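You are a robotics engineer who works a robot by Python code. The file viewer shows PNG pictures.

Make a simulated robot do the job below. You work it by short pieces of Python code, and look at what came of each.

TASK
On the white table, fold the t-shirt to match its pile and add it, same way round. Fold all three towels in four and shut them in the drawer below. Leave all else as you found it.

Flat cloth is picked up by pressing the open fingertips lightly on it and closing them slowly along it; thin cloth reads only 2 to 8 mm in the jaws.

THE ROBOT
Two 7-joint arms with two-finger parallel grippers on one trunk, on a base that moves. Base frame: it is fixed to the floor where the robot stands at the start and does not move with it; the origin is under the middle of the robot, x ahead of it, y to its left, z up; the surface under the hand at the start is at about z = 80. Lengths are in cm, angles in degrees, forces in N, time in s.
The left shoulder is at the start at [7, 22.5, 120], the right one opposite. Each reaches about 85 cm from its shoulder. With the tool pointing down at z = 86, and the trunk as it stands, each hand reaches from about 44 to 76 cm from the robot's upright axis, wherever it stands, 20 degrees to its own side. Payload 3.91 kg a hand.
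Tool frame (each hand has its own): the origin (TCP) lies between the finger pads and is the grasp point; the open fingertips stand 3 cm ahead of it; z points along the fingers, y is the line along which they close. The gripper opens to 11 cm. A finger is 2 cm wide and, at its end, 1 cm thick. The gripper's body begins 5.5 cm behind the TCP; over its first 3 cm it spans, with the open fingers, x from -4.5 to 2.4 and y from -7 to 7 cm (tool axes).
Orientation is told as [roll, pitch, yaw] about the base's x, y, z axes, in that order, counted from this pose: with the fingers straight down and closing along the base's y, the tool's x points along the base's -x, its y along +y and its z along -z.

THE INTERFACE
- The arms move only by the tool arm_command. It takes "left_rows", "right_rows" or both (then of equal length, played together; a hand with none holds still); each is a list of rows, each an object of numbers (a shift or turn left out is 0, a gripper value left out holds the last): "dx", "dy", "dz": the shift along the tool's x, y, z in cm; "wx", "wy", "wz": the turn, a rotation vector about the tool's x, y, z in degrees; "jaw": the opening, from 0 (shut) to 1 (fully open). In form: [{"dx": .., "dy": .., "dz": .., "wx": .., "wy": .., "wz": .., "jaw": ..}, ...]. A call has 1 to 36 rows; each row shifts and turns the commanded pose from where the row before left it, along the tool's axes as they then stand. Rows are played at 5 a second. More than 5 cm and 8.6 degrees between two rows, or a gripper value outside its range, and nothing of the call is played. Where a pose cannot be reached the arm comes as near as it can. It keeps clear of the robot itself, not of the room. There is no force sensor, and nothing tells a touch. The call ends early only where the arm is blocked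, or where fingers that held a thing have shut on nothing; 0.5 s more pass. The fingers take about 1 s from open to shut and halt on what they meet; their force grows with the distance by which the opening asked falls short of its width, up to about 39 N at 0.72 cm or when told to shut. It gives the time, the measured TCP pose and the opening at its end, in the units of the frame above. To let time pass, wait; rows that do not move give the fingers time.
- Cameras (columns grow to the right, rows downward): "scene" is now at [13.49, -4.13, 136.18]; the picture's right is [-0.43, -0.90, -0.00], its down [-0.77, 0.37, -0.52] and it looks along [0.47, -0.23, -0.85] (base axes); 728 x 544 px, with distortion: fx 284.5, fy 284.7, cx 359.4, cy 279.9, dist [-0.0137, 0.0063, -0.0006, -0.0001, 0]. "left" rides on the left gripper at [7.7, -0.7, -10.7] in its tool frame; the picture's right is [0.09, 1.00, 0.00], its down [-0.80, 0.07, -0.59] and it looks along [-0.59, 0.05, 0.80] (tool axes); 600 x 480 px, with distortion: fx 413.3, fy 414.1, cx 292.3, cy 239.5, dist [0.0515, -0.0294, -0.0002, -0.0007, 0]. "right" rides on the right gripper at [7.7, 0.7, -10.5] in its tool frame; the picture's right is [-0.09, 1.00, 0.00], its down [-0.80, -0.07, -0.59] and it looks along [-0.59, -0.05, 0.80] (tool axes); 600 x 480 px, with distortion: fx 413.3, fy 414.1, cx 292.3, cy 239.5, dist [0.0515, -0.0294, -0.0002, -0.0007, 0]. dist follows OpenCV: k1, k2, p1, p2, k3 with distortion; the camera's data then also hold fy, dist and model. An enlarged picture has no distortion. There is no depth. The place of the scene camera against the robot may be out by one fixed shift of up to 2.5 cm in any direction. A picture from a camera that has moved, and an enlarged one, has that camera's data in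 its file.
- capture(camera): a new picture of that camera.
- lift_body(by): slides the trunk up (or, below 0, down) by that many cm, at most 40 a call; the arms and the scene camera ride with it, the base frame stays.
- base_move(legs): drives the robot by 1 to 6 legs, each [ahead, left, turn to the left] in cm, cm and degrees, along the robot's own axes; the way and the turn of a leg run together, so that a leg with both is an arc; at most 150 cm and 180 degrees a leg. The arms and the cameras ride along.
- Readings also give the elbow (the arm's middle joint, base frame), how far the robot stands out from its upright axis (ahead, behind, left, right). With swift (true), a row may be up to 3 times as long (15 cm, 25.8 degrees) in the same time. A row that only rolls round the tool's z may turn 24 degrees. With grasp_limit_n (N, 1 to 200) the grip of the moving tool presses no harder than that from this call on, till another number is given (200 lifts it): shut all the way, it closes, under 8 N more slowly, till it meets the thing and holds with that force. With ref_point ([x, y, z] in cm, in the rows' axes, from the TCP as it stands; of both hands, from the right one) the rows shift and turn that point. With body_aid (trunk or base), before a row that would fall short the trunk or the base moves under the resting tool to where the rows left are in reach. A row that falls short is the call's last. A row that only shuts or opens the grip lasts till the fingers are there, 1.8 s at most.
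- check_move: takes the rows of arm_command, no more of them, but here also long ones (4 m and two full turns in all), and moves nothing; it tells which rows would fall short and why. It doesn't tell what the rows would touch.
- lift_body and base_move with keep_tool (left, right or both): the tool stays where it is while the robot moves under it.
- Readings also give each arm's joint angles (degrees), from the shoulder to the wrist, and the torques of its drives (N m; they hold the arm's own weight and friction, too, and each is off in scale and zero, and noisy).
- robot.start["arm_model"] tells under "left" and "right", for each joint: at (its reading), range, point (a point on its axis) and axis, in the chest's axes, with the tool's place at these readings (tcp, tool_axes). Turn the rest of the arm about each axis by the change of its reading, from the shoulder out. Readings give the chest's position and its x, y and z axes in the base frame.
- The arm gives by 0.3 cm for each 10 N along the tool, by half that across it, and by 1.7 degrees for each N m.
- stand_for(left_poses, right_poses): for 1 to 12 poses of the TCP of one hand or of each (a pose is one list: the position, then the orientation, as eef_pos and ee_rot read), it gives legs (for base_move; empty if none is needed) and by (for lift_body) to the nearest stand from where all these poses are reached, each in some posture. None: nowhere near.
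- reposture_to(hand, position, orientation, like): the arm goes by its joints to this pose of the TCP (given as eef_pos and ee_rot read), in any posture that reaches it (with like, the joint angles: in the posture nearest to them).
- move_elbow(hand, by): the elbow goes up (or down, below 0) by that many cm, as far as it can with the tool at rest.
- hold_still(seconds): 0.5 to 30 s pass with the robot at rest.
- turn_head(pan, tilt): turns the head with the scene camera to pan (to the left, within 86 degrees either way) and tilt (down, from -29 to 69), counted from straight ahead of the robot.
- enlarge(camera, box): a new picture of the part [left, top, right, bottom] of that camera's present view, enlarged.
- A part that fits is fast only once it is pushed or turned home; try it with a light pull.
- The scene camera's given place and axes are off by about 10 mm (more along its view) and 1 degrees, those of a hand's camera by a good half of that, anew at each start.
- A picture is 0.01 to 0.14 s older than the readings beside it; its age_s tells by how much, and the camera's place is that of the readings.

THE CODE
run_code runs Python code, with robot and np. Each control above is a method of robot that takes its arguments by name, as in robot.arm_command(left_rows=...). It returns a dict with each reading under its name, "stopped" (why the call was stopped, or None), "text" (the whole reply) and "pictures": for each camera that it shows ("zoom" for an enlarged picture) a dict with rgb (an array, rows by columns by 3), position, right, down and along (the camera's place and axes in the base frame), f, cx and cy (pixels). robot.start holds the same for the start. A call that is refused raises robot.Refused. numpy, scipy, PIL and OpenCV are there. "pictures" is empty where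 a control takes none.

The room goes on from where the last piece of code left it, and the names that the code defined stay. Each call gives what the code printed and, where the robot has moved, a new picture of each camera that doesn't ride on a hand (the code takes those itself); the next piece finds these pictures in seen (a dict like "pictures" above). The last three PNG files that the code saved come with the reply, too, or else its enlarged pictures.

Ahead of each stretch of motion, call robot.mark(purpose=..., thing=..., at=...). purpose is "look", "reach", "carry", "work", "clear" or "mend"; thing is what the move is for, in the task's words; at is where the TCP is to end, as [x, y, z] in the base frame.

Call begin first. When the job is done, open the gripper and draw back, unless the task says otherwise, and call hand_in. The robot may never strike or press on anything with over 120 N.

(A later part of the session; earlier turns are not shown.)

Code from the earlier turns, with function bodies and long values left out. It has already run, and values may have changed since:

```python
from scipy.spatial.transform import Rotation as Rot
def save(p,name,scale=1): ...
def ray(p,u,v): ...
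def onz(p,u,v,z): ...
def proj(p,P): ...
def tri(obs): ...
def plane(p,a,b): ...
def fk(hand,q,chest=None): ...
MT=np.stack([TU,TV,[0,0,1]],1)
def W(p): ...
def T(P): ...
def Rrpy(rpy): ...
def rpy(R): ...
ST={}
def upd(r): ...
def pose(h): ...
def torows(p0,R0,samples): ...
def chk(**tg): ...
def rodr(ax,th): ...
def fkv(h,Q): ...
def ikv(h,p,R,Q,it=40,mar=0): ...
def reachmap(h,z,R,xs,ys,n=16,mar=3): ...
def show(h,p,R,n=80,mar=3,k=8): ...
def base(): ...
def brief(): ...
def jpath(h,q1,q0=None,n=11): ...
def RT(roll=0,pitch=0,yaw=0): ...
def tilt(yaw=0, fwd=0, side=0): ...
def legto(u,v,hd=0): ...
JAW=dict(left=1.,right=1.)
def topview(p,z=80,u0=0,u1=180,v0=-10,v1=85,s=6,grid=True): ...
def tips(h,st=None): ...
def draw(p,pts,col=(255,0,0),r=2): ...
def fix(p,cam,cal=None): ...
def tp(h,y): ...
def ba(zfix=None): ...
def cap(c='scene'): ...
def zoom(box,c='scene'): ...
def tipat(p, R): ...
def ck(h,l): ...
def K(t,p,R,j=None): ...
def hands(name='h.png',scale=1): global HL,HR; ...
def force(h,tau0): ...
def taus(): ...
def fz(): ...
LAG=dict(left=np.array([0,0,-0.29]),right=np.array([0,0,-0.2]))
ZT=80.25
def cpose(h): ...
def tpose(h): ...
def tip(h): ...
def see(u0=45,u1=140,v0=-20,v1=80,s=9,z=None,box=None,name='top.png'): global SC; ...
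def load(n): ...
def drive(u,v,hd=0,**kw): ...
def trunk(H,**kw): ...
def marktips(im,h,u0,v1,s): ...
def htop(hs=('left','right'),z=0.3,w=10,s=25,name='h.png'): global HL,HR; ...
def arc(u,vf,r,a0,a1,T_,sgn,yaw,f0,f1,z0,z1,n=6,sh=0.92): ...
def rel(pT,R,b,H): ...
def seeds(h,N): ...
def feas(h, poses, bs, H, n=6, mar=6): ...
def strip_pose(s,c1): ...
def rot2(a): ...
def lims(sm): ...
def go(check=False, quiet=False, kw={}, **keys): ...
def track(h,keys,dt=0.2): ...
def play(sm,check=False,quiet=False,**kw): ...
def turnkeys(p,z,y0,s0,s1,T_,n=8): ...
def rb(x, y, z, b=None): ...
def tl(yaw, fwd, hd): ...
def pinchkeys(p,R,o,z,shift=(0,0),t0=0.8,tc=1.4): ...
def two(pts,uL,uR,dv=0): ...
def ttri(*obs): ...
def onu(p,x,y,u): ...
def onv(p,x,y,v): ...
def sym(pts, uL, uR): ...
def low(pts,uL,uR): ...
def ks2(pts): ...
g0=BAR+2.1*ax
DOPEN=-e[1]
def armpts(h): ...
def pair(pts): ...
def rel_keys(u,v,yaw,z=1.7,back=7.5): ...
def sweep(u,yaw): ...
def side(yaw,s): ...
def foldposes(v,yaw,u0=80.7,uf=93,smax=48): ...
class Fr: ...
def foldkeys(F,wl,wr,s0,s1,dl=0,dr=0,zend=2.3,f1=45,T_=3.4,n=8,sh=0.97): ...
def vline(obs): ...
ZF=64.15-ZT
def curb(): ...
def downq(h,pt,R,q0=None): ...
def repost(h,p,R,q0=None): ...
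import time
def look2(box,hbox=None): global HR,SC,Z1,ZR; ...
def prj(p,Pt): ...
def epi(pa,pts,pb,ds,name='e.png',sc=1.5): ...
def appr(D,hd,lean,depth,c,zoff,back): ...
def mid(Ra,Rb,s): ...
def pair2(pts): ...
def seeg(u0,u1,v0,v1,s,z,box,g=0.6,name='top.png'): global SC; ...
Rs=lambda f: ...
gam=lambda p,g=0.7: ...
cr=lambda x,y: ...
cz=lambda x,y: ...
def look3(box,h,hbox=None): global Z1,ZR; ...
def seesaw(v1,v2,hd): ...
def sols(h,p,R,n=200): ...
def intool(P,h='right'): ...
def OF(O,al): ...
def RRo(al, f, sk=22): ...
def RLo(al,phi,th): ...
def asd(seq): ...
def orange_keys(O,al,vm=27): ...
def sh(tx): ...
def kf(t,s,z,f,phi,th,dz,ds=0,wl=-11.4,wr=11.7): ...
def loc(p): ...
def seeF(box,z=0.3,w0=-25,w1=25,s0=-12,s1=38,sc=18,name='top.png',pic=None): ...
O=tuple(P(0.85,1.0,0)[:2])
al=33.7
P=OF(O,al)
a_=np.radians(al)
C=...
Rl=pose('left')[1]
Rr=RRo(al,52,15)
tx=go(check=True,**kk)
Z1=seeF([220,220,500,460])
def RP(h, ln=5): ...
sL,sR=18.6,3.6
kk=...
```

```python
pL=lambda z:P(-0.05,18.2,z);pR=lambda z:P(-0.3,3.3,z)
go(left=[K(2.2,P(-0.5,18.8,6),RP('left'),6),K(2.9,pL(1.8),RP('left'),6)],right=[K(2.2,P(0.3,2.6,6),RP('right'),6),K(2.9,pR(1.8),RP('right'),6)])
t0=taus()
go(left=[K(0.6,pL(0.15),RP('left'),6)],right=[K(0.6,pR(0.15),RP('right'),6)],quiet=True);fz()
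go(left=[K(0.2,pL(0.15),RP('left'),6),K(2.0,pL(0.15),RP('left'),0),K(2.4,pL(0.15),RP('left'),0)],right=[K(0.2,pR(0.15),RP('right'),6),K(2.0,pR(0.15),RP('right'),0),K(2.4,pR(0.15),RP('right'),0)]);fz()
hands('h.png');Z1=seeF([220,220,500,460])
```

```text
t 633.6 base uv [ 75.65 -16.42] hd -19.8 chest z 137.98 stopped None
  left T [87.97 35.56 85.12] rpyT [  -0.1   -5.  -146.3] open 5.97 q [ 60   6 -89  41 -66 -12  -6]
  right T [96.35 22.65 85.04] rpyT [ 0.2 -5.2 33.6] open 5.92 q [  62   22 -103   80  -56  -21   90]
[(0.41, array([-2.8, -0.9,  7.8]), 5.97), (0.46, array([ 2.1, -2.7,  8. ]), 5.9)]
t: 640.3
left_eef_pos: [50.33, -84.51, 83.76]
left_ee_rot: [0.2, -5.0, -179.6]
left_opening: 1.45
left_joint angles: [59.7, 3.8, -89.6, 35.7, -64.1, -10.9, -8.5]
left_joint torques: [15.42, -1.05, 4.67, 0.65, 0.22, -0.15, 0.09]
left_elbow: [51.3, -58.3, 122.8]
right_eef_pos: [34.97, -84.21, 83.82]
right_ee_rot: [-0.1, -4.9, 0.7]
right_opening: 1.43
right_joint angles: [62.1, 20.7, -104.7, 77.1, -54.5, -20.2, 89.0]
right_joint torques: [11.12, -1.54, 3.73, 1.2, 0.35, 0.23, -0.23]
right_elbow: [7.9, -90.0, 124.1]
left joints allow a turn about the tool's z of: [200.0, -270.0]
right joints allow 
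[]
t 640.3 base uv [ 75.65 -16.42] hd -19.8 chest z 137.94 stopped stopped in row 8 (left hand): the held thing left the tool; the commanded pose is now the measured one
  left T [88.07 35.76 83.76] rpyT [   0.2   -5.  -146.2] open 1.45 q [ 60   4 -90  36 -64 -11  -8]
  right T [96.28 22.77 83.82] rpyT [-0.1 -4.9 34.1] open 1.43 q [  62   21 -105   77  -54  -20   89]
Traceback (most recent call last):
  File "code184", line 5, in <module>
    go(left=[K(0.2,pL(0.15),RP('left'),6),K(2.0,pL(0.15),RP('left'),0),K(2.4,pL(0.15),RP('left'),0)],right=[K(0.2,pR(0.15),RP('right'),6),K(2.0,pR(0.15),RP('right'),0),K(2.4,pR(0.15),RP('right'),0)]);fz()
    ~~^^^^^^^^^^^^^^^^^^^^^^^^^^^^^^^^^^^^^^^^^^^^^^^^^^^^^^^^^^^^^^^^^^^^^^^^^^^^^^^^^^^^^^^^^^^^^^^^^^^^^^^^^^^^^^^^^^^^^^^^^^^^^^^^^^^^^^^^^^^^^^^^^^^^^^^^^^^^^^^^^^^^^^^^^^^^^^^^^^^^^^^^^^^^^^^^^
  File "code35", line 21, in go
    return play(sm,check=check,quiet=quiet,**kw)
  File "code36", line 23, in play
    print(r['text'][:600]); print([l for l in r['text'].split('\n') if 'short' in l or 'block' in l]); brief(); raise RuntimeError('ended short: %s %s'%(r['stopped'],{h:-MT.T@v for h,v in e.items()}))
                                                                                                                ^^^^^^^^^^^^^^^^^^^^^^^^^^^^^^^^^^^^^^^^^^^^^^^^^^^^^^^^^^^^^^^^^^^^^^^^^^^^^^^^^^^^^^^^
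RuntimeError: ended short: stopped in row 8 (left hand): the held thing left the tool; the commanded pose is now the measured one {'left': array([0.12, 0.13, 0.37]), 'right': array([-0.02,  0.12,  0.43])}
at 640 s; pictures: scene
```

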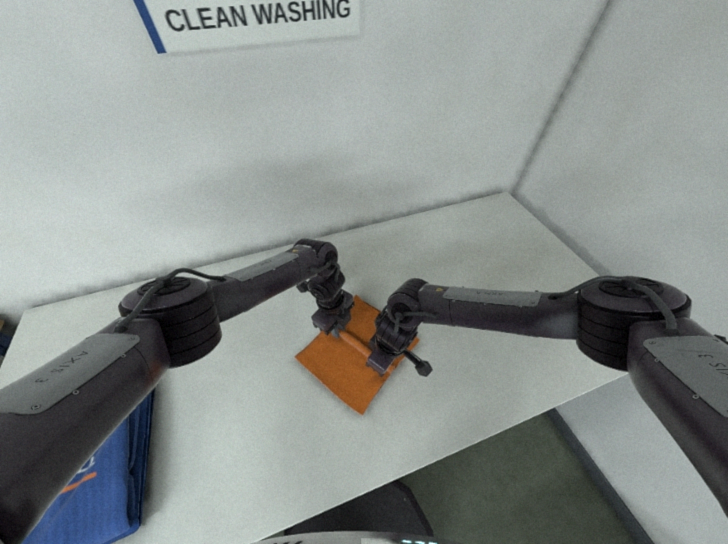

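```python
hands('h.png');Z1=seeF([220,220,500,460]);print(JAW,LAG)
```

```text
{'left': 0.0, 'right': 0.0} {'left': array([0., 0., 0.]), 'right': array([0., 0., 0.])}
at 640 s; pictures: h.png, top.png
```

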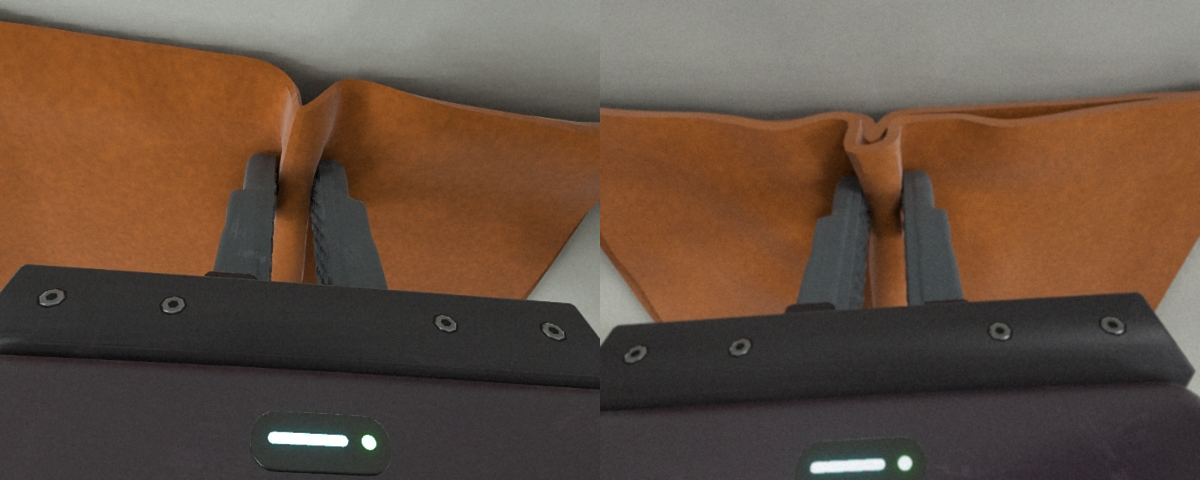

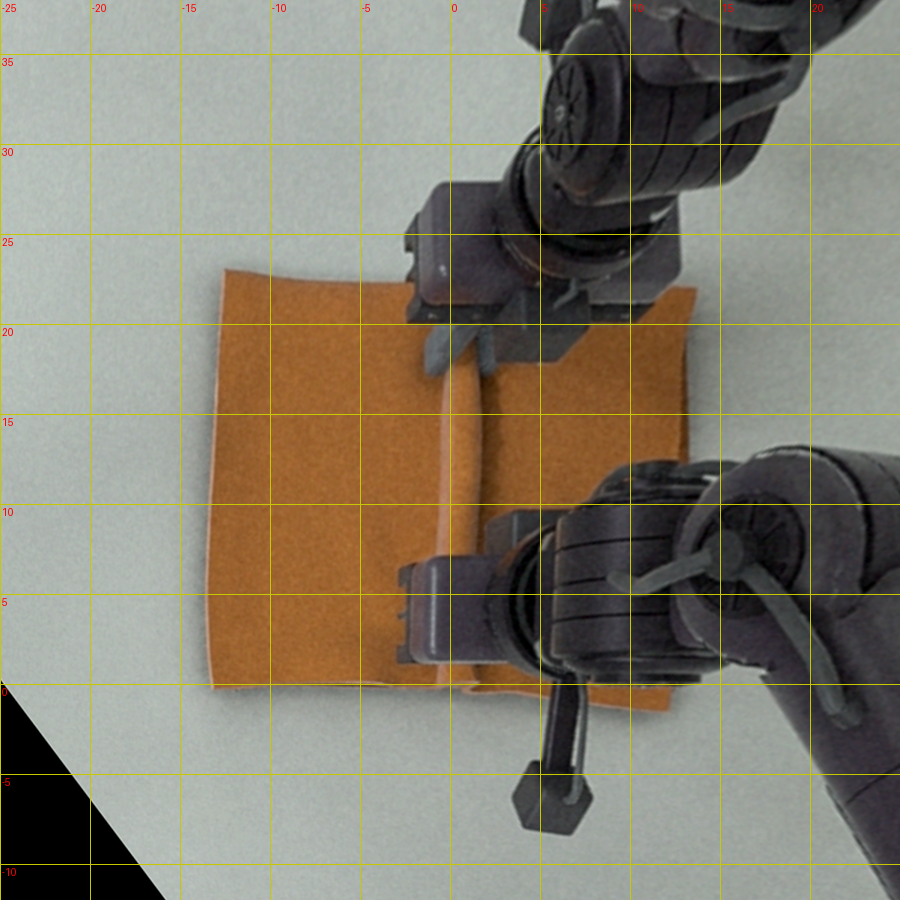

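```python
for h in JAW: JAW[h]=1.4/11
go(left=[K(0.6,tip('left')-[0,0,0.1],RP('left'),0),K(1.0,tip('left')-[0,0,0.1],RP('left'),0)],right=[K(0.6,tip('right')-[0,0,0.1],RP('right'),0),K(1.0,tip('right')-[0,0,0.1],RP('right'),0)])
def duo(t,c,z,a,fw=0,o=0,half=7.45,ln=5):
    # pair of pinches on one crease; a = heading of the hanging towel's face (0: crease along u)
    ar=np.radians(a);e=np.array([np.cos(ar),np.sin(ar)]);c=np.array(c,float)
    Rf=Rot.from_rotvec((MT@np.r_[e,0])*np.radians(fw)).as_matrix()
    return K(t,np.r_[c-half*e,z],Rf@tl(a-90,ln,a-90),o),K(t,np.r_[c+half*e,z],Rf@tl(a+90,ln,a+90),o)
c0=(tip('left')+tip('right'))[:2]/2;d=tip('right')-tip('left');a0=np.degrees(np.arctan2(d[1],d[0]));print(c0,a0,np.linalg.norm(d))
S=[duo(1.0,c0,6,al-90),duo(2.0,c0,14,al-90),duo(3.6,rb(49,0,0)[:2],19,-20,10)]
print(sh(go(check=True,**asd([S]))))
```

```text
t 641.7 base uv [ 75.65 -16.42] hd -19.8 chest z 137.96 stopped None
  left T [88.12 35.78 83.71] rpyT [   0.2   -4.9 -146.1] open 0.97 q [ 60   3 -90  35 -64 -11  -9]
  right T [96.27 22.83 83.79] rpyT [-0.2 -5.  33.9] open 0.93 q [  62   20 -105   77  -54  -20   89]
[92.2  29.31] -57.857619675975066 14.786085404317195
n 18: every row is in reach
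at 642 s; pictures: scene
```

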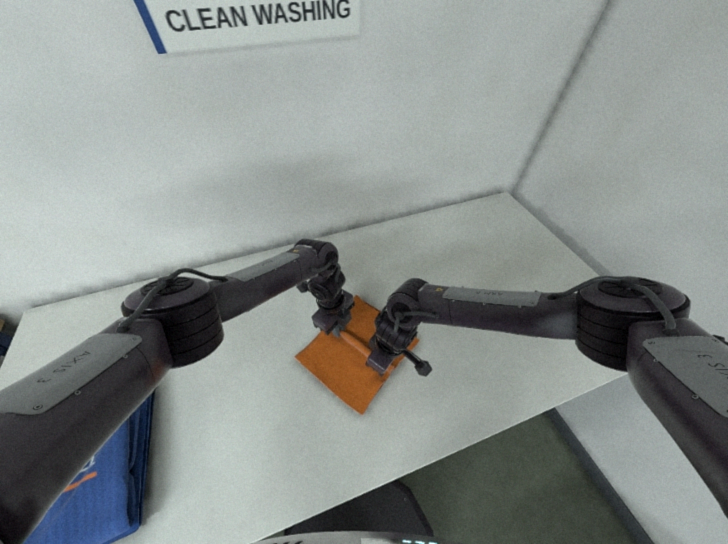

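```python
robot.mark(purpose='carry',thing='orange towel',at=[float(x) for x in W(np.array([42,-11,ZT-10]))])
S=[duo(1.0,c0,6,a0,half=7.4),duo(2.0,c0,14,a0+1,half=7.4),duo(3.6,rb(48,0,0)[:2],20,-19.8,10,half=7.4)]
go(**asd([S]));hands('h.png');save(gam(zoom([260,240,460,420]),.85),'z.png')
```

```text
t 646.4 base uv [ 75.65 -16.42] hd -19.8 chest z 138.01 stopped None
  left T [ 84.42  30.82 103.09] rpyT [   9.9   -5.  -111. ] open 0.82 q [ 81  32 -95 102 -73 -17  66]
  right T [ 99.01  25.51 102.99] rpyT [-10.1  -5.2  70.7] open 0.82 q [  86   32 -102  103  -69  -14   69]
at 647 s; pictures: scene, h.png, z.png
```

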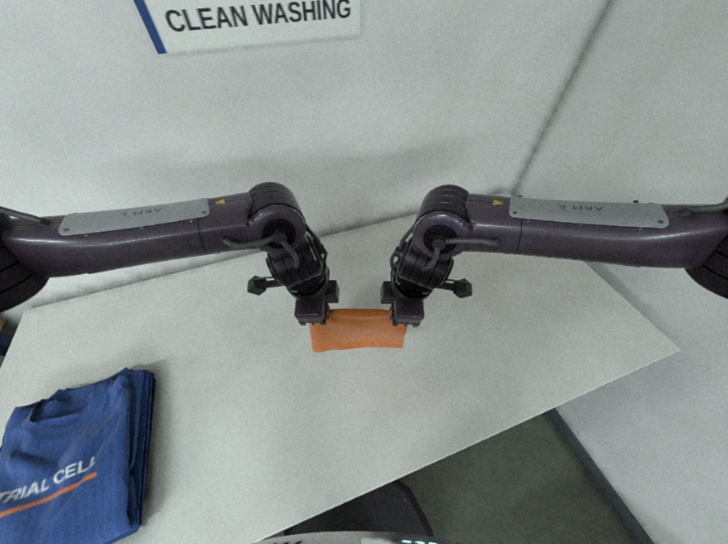

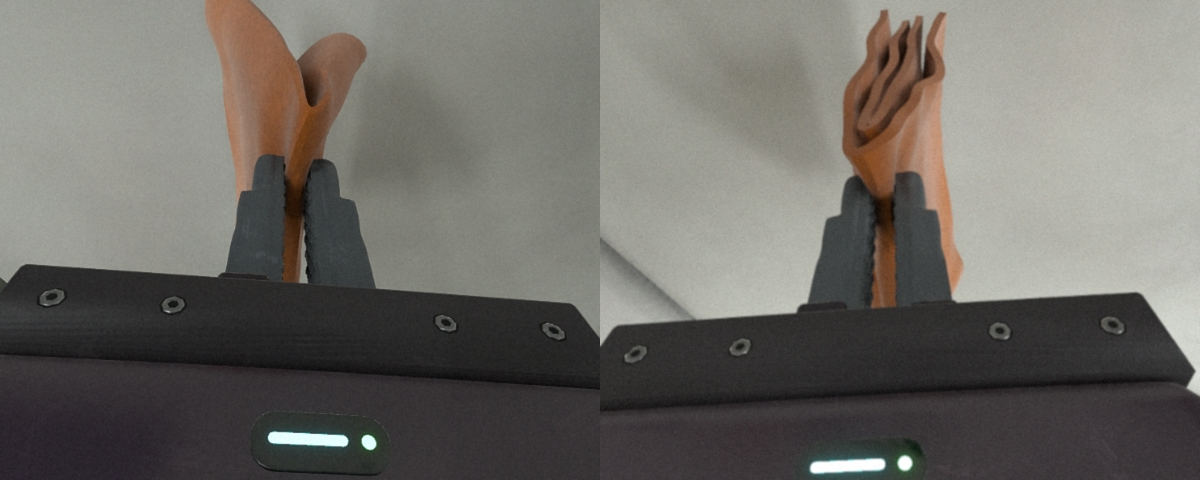

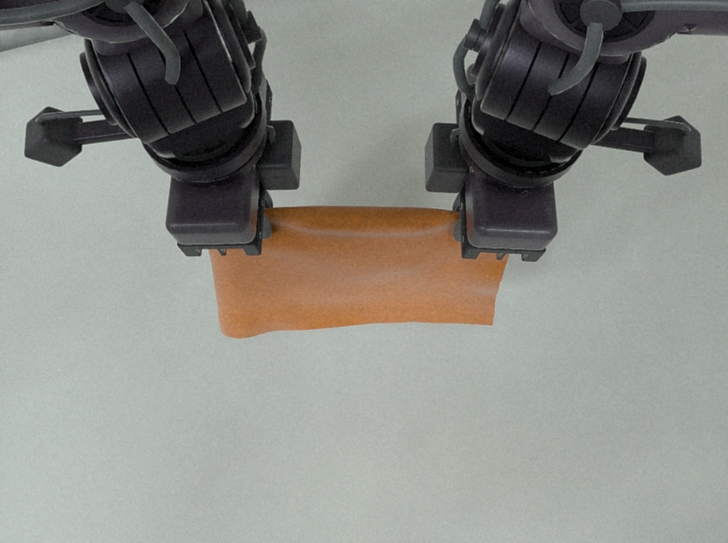

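```python
l1=legto(72,-39,0);print(l1)
r=upd(robot.base_move(legs=[l1,[-9.5,15,0],[-3,22.4,0]]))
for h in LAG: LAG[h]=np.zeros(3)
brief();print(ST['stands out'])
seeg(0,70,-45,10,13,ZT+ZF+1.2,[230,340,500,530],0.7)
```

```text
[-22.988855820364556, -0.28742699696429697, 19.800000000000004]
t 651.6 base uv [ 34.97 -51.51] hd -0.1 chest z 138.01 stopped None
  left T [ 26.93  -4.18 103.05] rpyT [  9.9  -5.1 -91.4] open 0.75 q [ 81  32 -95 102 -73 -17  66]
  right T [ 42.42  -4.22 103.03] rpyT [-10.   -5.1  90.6] open 0.82 q [  86   32 -102  103  -69  -14   69]
[52.0, 26.0, 44.0, 43.0]
at 652 s; pictures: scene, top.png
```

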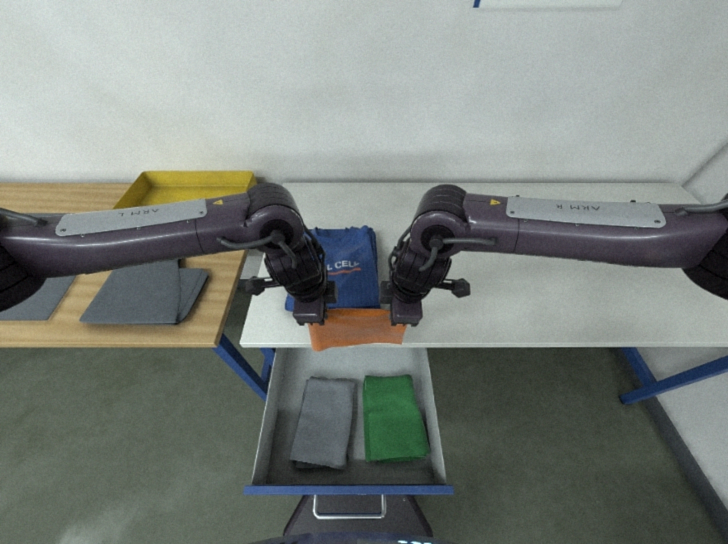

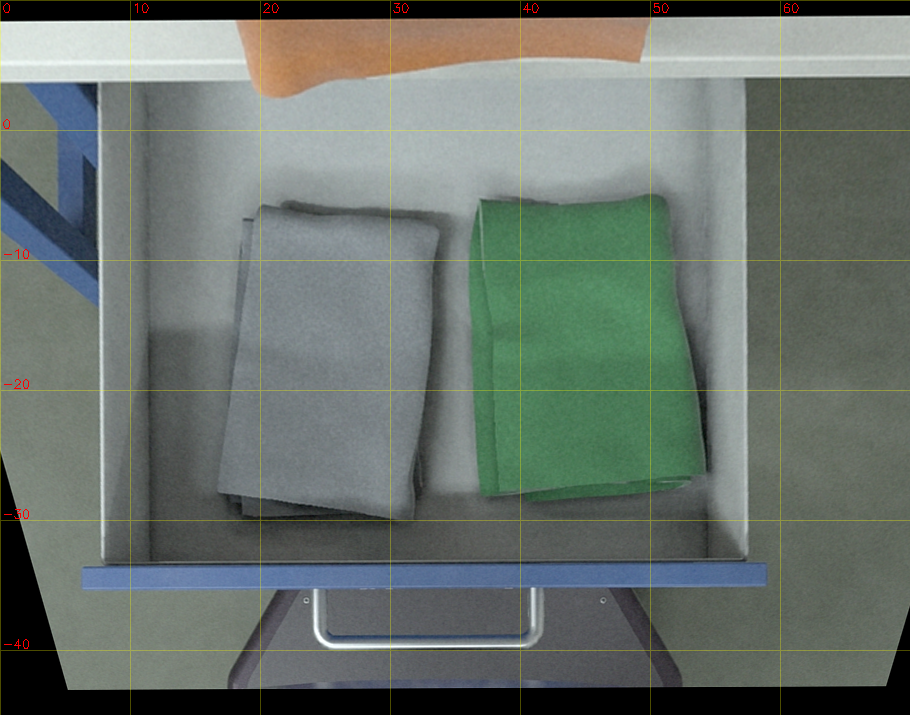

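```python
U=34.7;D_=lambda t,v,z,fw,o=0:duo(t,(U,v),z,0,fw,o,half=7.4)
S1=[D_(1.3,-17,14,5),D_(2.4,-28,3.5,-2),D_(3.0,-26.5,-0.8,-6),D_(3.9,-19.5,-7,-8),D_(5.0,-13,-12.4,-3)]
print(sh(go(check=True,**asd([S1]))))
```

```text
n 25: every row is in reach
at 653 s; pictures: scene
```

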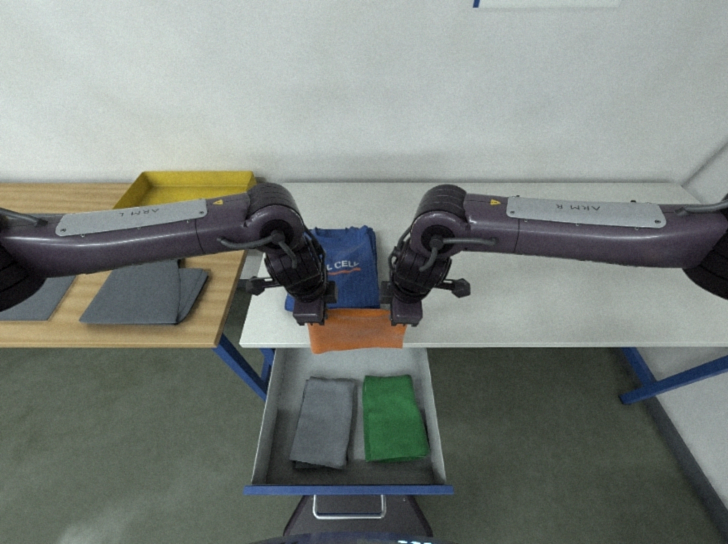

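```python
S1=[D_(1.3,-17.5,14,5),D_(2.4,-28.5,3.5,-2),D_(3.0,-28,-0.5,-6),D_(3.7,-23.5,-3.2,-8),D_(4.5,-17.5,-8,-8),D_(5.5,-12.4,-12.0,-3)]
go(**asd([S1]));hands('h.png');seeg(10,60,-38,0,18,ZT+ZF+2.2,[270,350,450,490],0.7)
```

```text
t 659.7 base uv [ 34.99 -51.5 ] hd -0.1 chest z 138.07 stopped None
  left T [ 27.12 -12.19  71.17] rpyT [ -3.   -5.  -89.8] open 0.75 q [  49   11 -112   52  -42   -9   42]
  right T [ 42.45 -12.14  71.18] rpyT [ 3.  -5.  89.7] open 0.8 q [  52   10 -118   53  -39   -6   48]
at 660 s; pictures: scene, h.png, top.png
```

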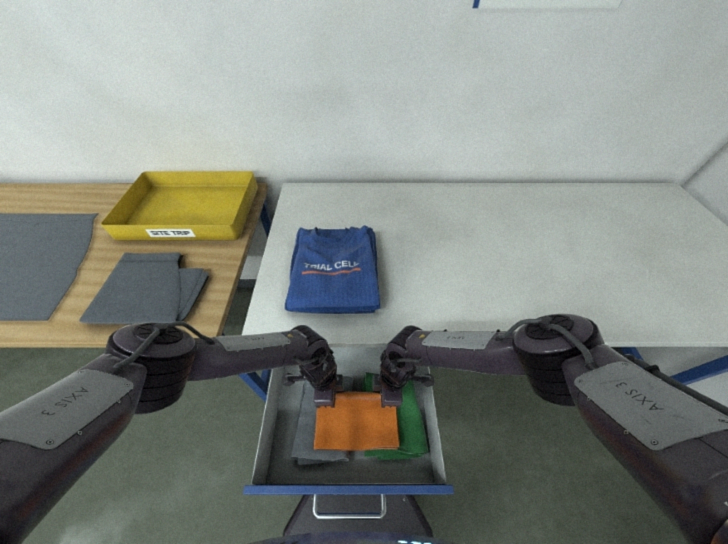

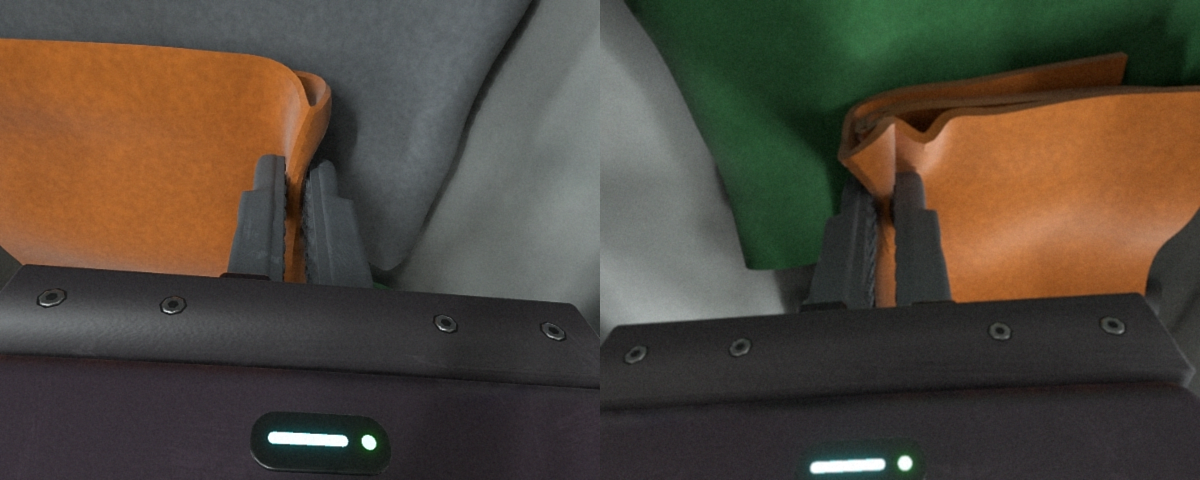

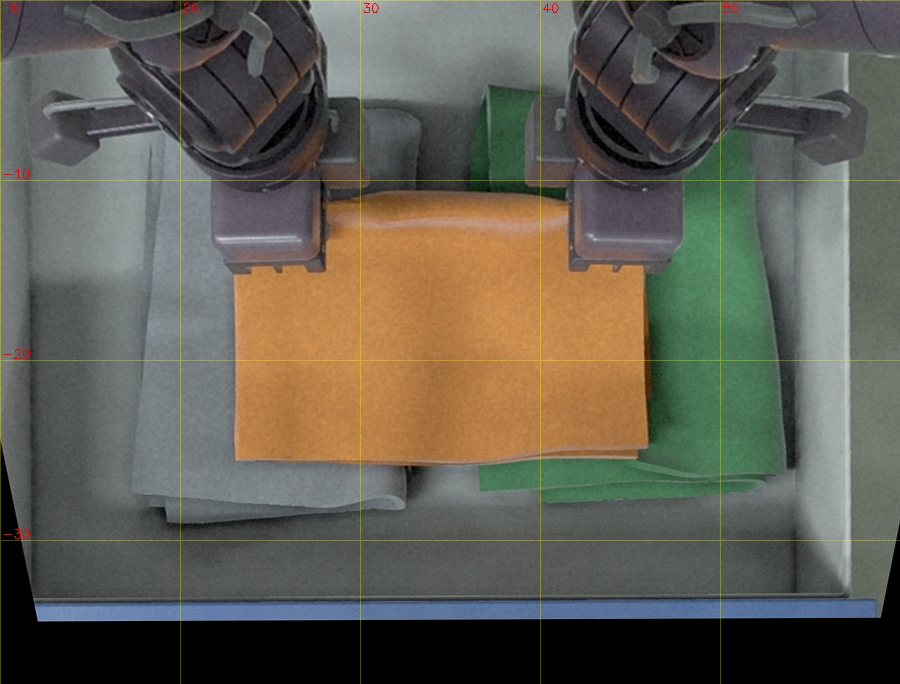

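```python
ZR=zoom([400,10,600,150],'right');save(gam(ZR,0.6),'h.png',1.5)
Z1=zoom([340,425,440,475]);save(gam(Z1,0.6),'z.png',1.4)
print(T(onz(cap('right'),525,55,ZT+ZF+1.5)))
```

```text
[ 45.8  -21.96  65.65]
at 660 s; pictures: h.png, z.png
```

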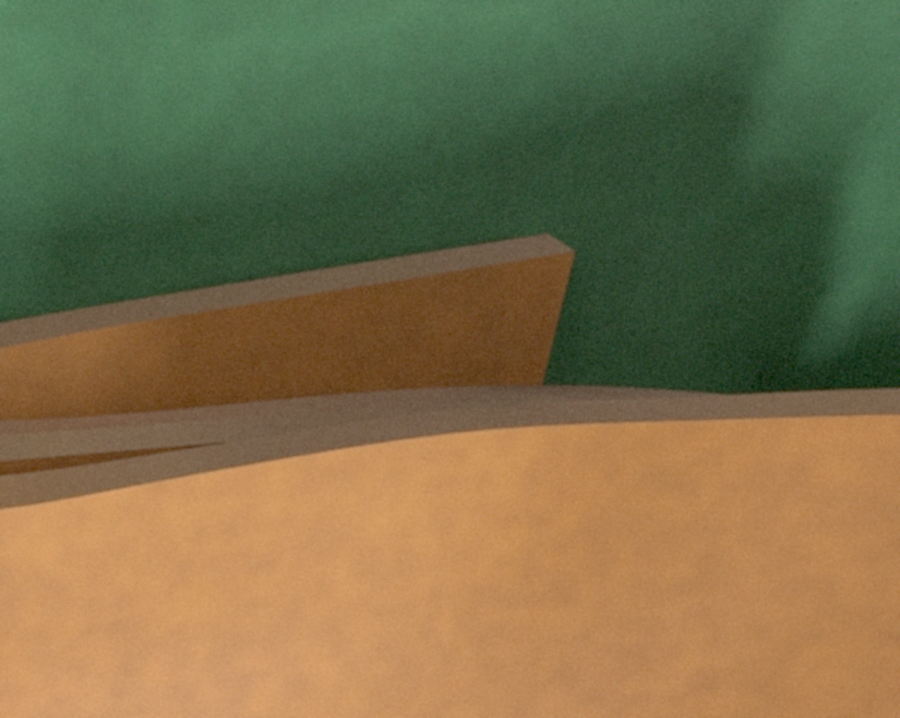

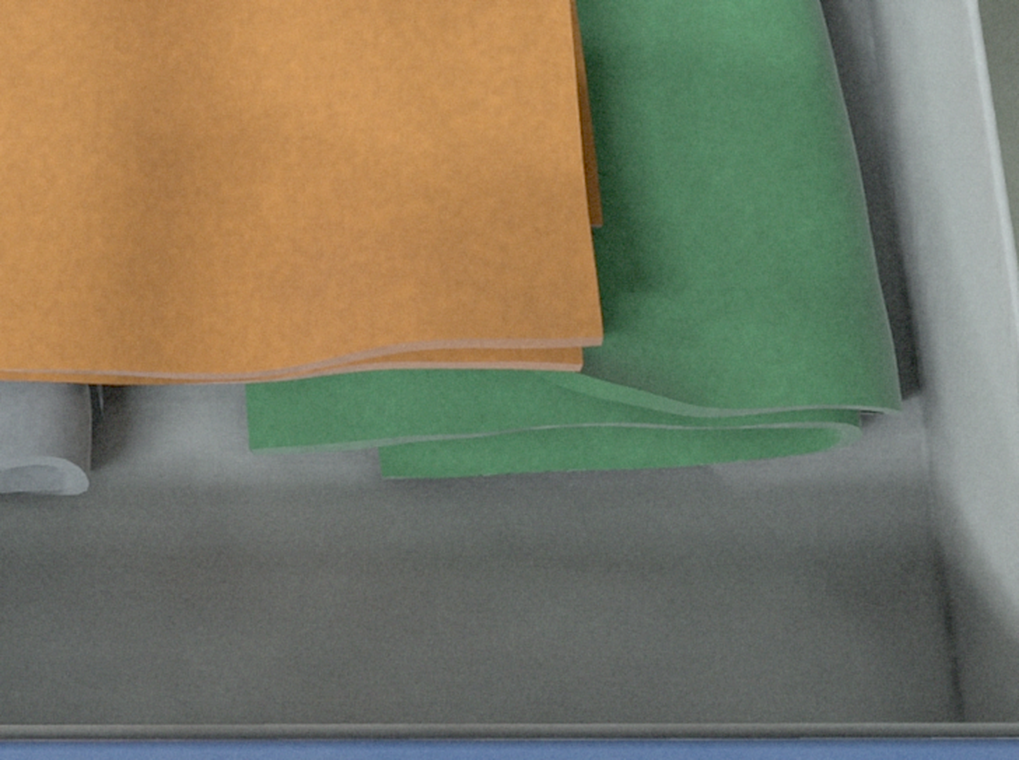

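```python
robot.mark(purpose='mend',thing='corner of the green towel',at=[float(x) for x in W(np.array([42,-15,ZT+6]))])
go(**asd([[D_(1.1,-18.5,-5.5,-4),D_(2.0,-22.5,0.5,0),D_(3.0,-15,6,4)]]));time.sleep(1)
hands('h.png');Z1=zoom([330,385,450,480]);save(gam(Z1,0.6),'z.png',1.4)
```

```text
t 663.3 base uv [ 34.99 -51.5 ] hd -0.1 chest z 138.04 stopped None
  left T [ 27.1  -15.17  89.28] rpyT [  4.1  -5.  -90.3] open 0.75 q [  65   32 -106  103  -58  -28   64]
  right T [ 42.36 -15.19  89.28] rpyT [-4.1 -5.1 90.6] open 0.8 q [  70   30 -112  103  -55  -26   67]
at 665 s; pictures: scene, h.png, z.png
```

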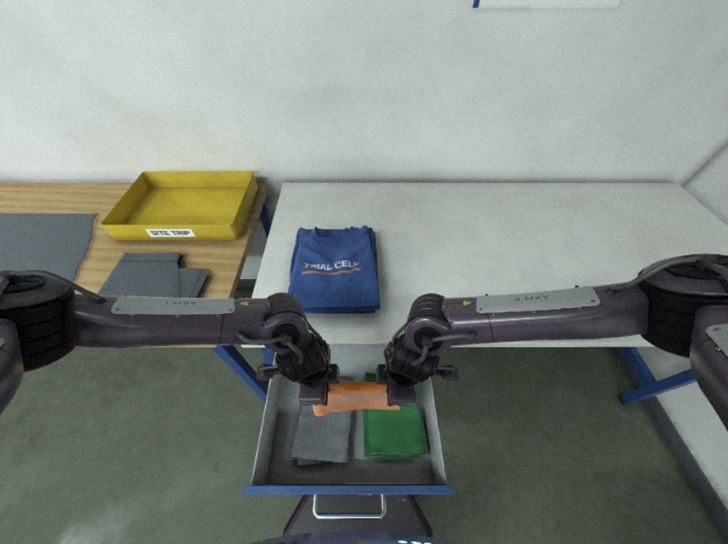

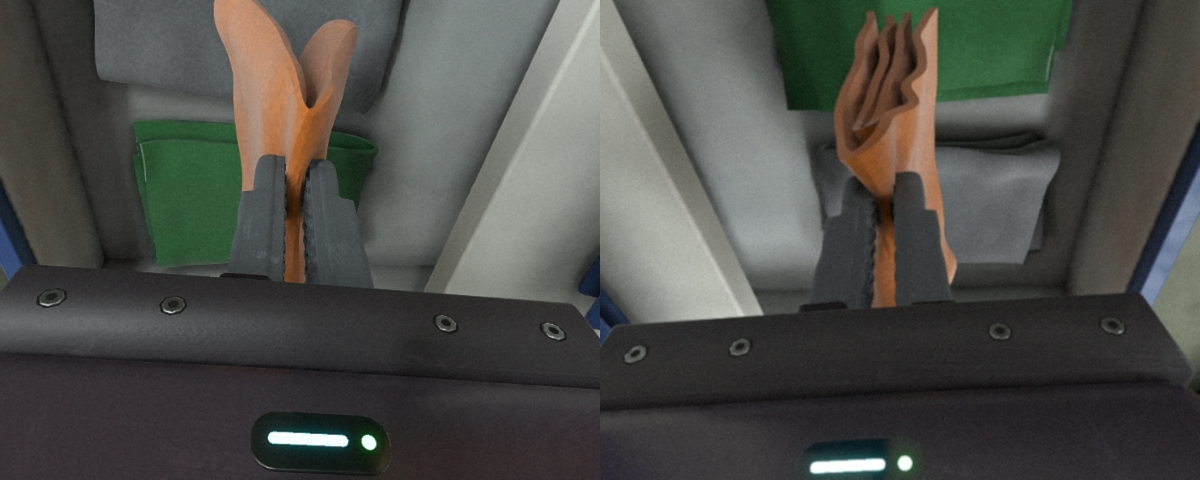

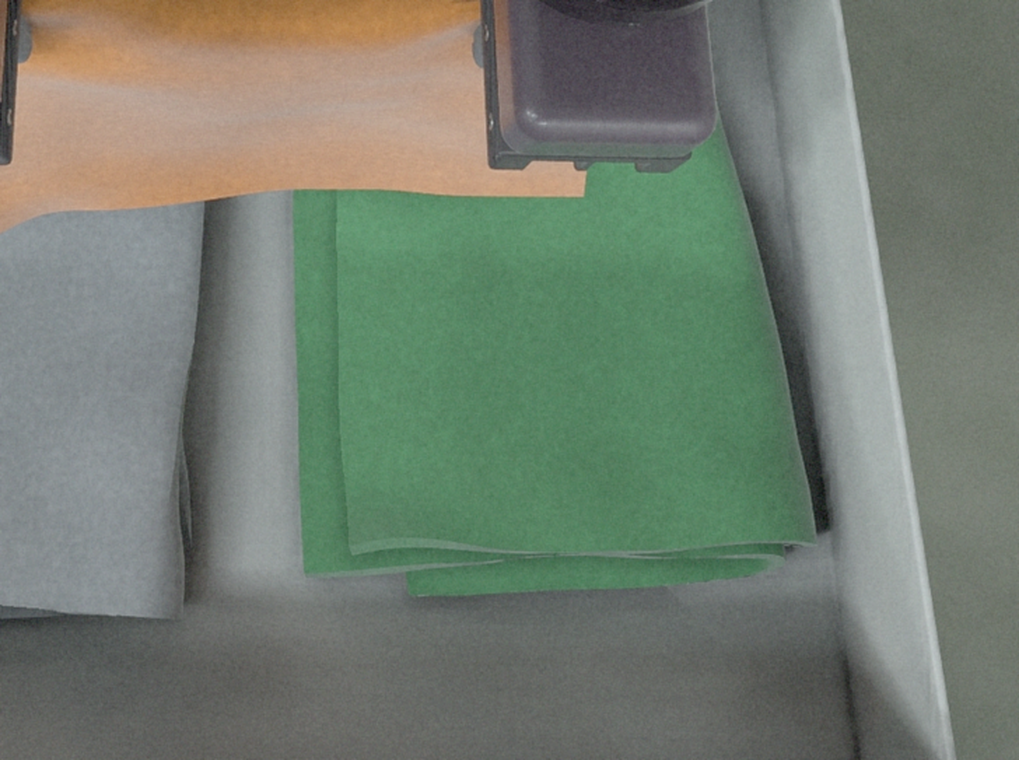

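```python
robot.mark(purpose='carry',thing='orange towel',at=[float(x) for x in W(np.array([42,-10.6,ZT-9]))])
go(**asd([[D_(1.3,-24.3,2.8,-2),D_(1.9,-23.6,-0.6,-5),D_(2.6,-19.8,-3.8,-7),D_(3.4,-14.8,-8.3,-5),D_(4.4,-10.6,-12.2,2)]]))
hands('h.png');seeg(10,60,-38,0,18,ZT+ZF+2.2,[270,350,450,490],0.7)
```

```text
t 669.6 base uv [ 34.98 -51.5 ] hd -0.1 chest z 138.07 stopped None
  left T [ 27.07 -10.78  71.  ] rpyT [  2.   -4.9 -90.1] open 0.75 q [  50   12 -113   53  -37  -13   42]
  right T [ 42.43 -10.8   71.04] rpyT [-2.  -5.2 90.2] open 0.8 q [  52   11 -118   54  -36  -10   46]
at 670 s; pictures: scene, h.png, top.png
```

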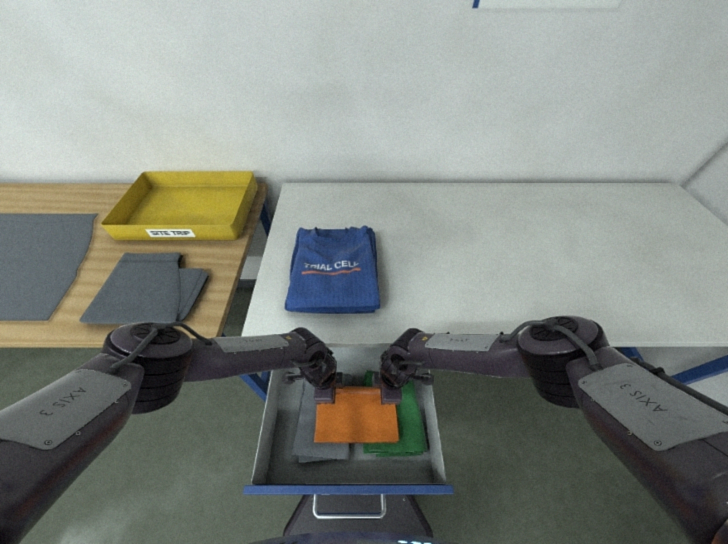

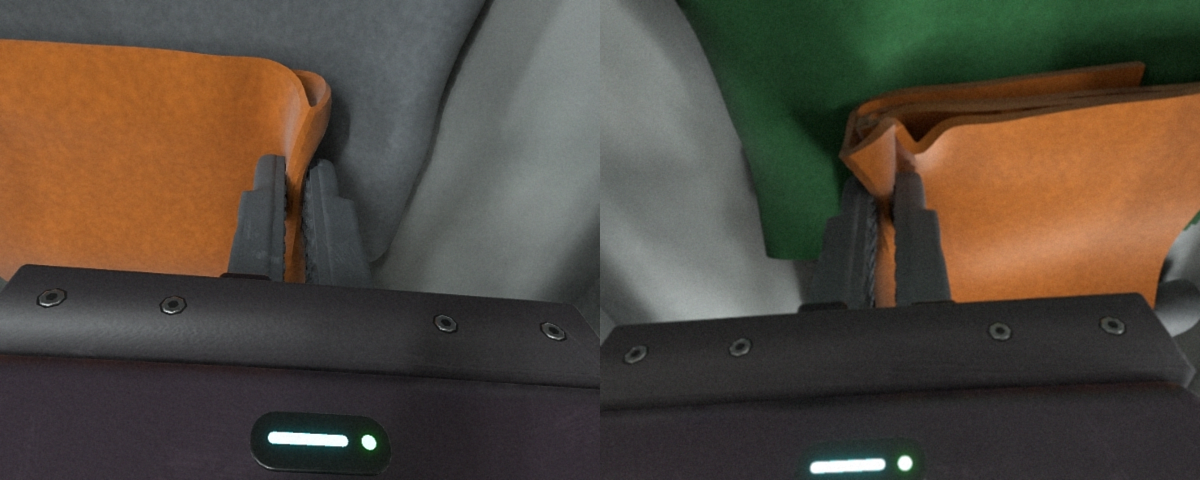

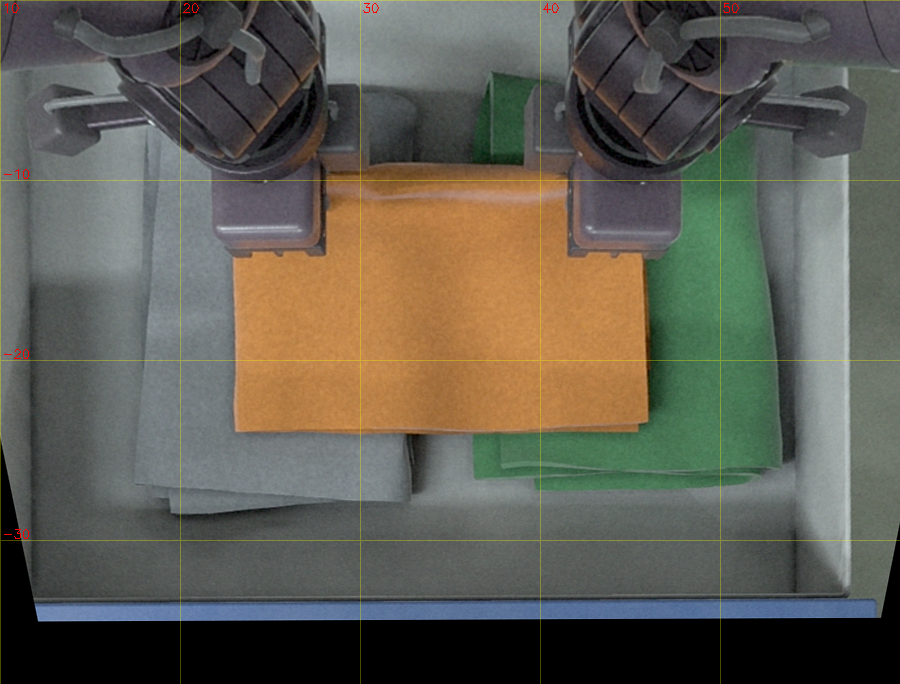

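```python
robot.mark(purpose='clear',thing='orange towel',at=[float(x) for x in W(np.array([50,-10,ZT+12]))])
kk=asd([[D_(0.9,-10.2,-11.8,6,3.4),D_(1.6,-10.6,-7,9,4.6),D_(2.4,-11.5,3,14,4.6)]])
kk['left'].append(K(3.8,[16,-8,10],tilt(-90,42),3.6));kk['right'].append(K(3.8,[56,-6,14],tilt(90,35),6))
tx=go(check=True,**kk);print(sh(tx))
go(**kk);seeg(5,60,-40,8,17,ZT+ZF+2.2,[250,330,470,510],0.7);Z1=zoom([280,355,440,480]);save(gam(Z1,0.6),'z.png',1.4)
```

```text
n 19: every row is in reach
t 675.0 base uv [ 34.99 -51.5 ] hd -0.1 chest z 138.01 stopped None
  left T [15.94 -9.89 92.49] rpyT [ 42.   0. -90.] open 3.55 q [  75   51 -137  117   13  -58   17]
  right T [55.81 -7.75 96.69] rpyT [-34.9   0.5  89.6] open 6.1 q [  81   59 -124  121  -25  -51   37]
at 675 s; pictures: scene, top.png, z.png
```

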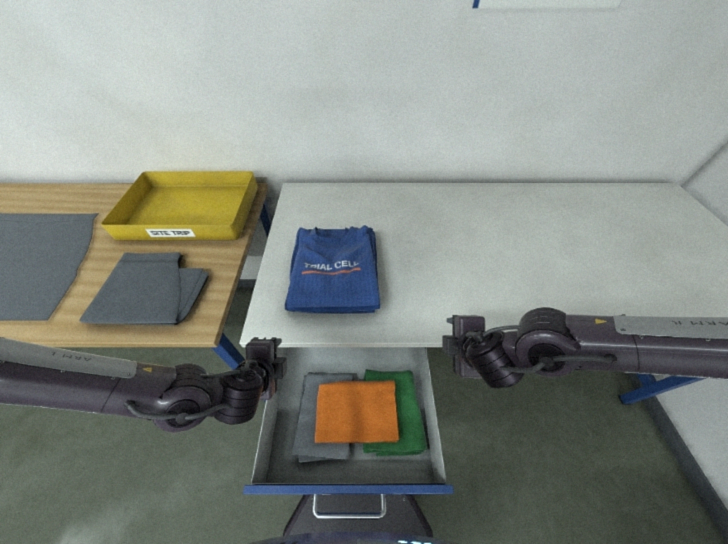

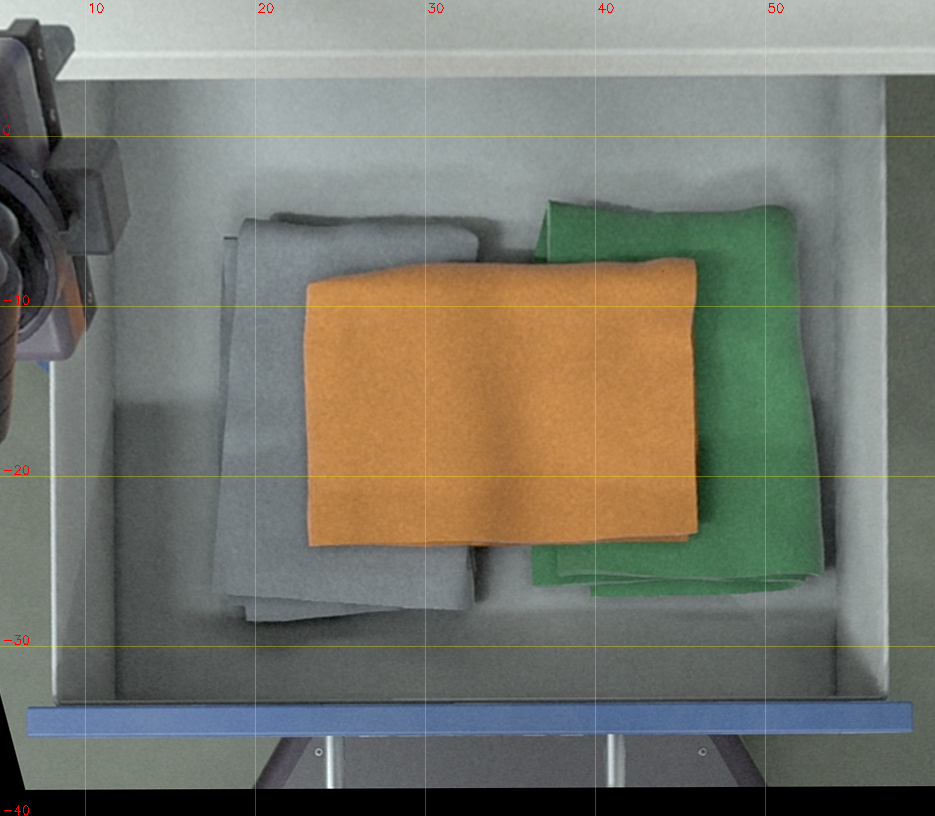

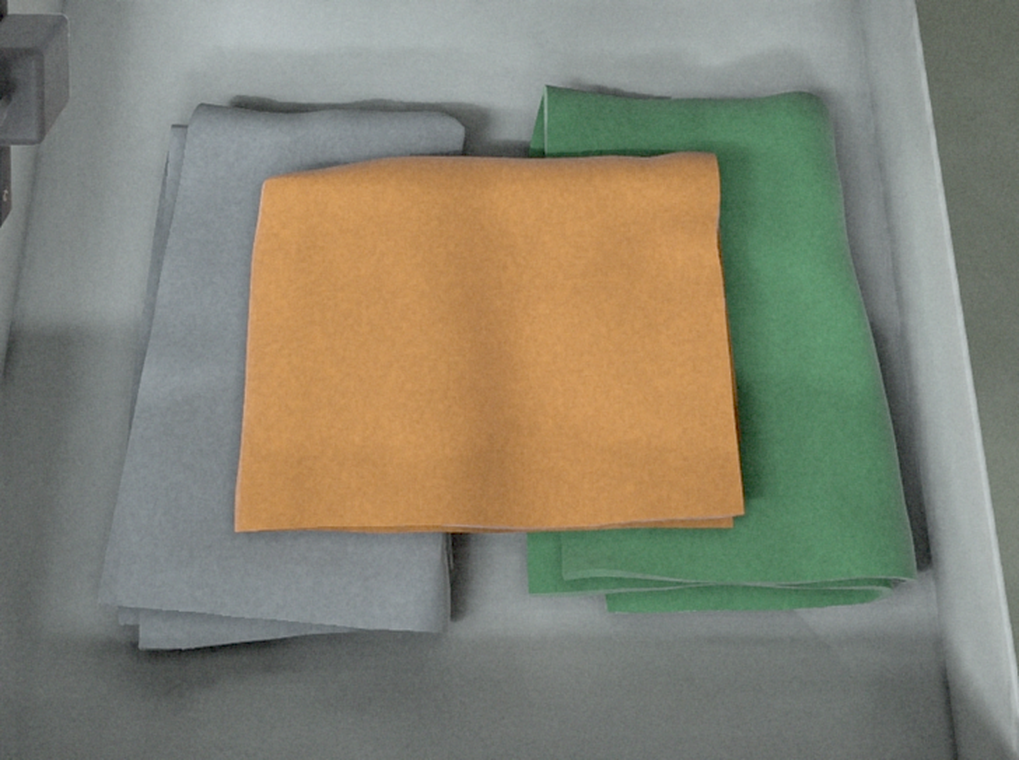

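```python
hands('h.png');Z1=zoom([260,210,410,330]);save(gam(Z1,0.6),'z.png',1.3)
robot.mark(purpose='reach',thing='drawer handle',at=[float(x) for x in W(np.array(g0)+[0.3,-35,ZT])])
drive(55.4,-67.3,0)
Z1=zoom([180,300,370,440]);save(gam(Z1,0.6),'top.png',1.4);print(g0,DOPEN)
```

```text
t 677.5 base uv [ 55.42 -67.42] hd 0.2 chest z 138.02 stopped None
  left T [ 36.37 -25.74  92.51] rpyT [ 42.    0.  -89.9] open 3.55 q [  75   51 -137  117   13  -58   17]
  right T [ 76.25 -23.52  96.72] rpyT [-35.1   0.3  89.7] open 6.1 q [  81   59 -124  121  -24  -51   37]
[ 32.6   -2.05 -12.89] 34.95358442960913
at 677 s; pictures: scene, h.png, z.png, top.png
```

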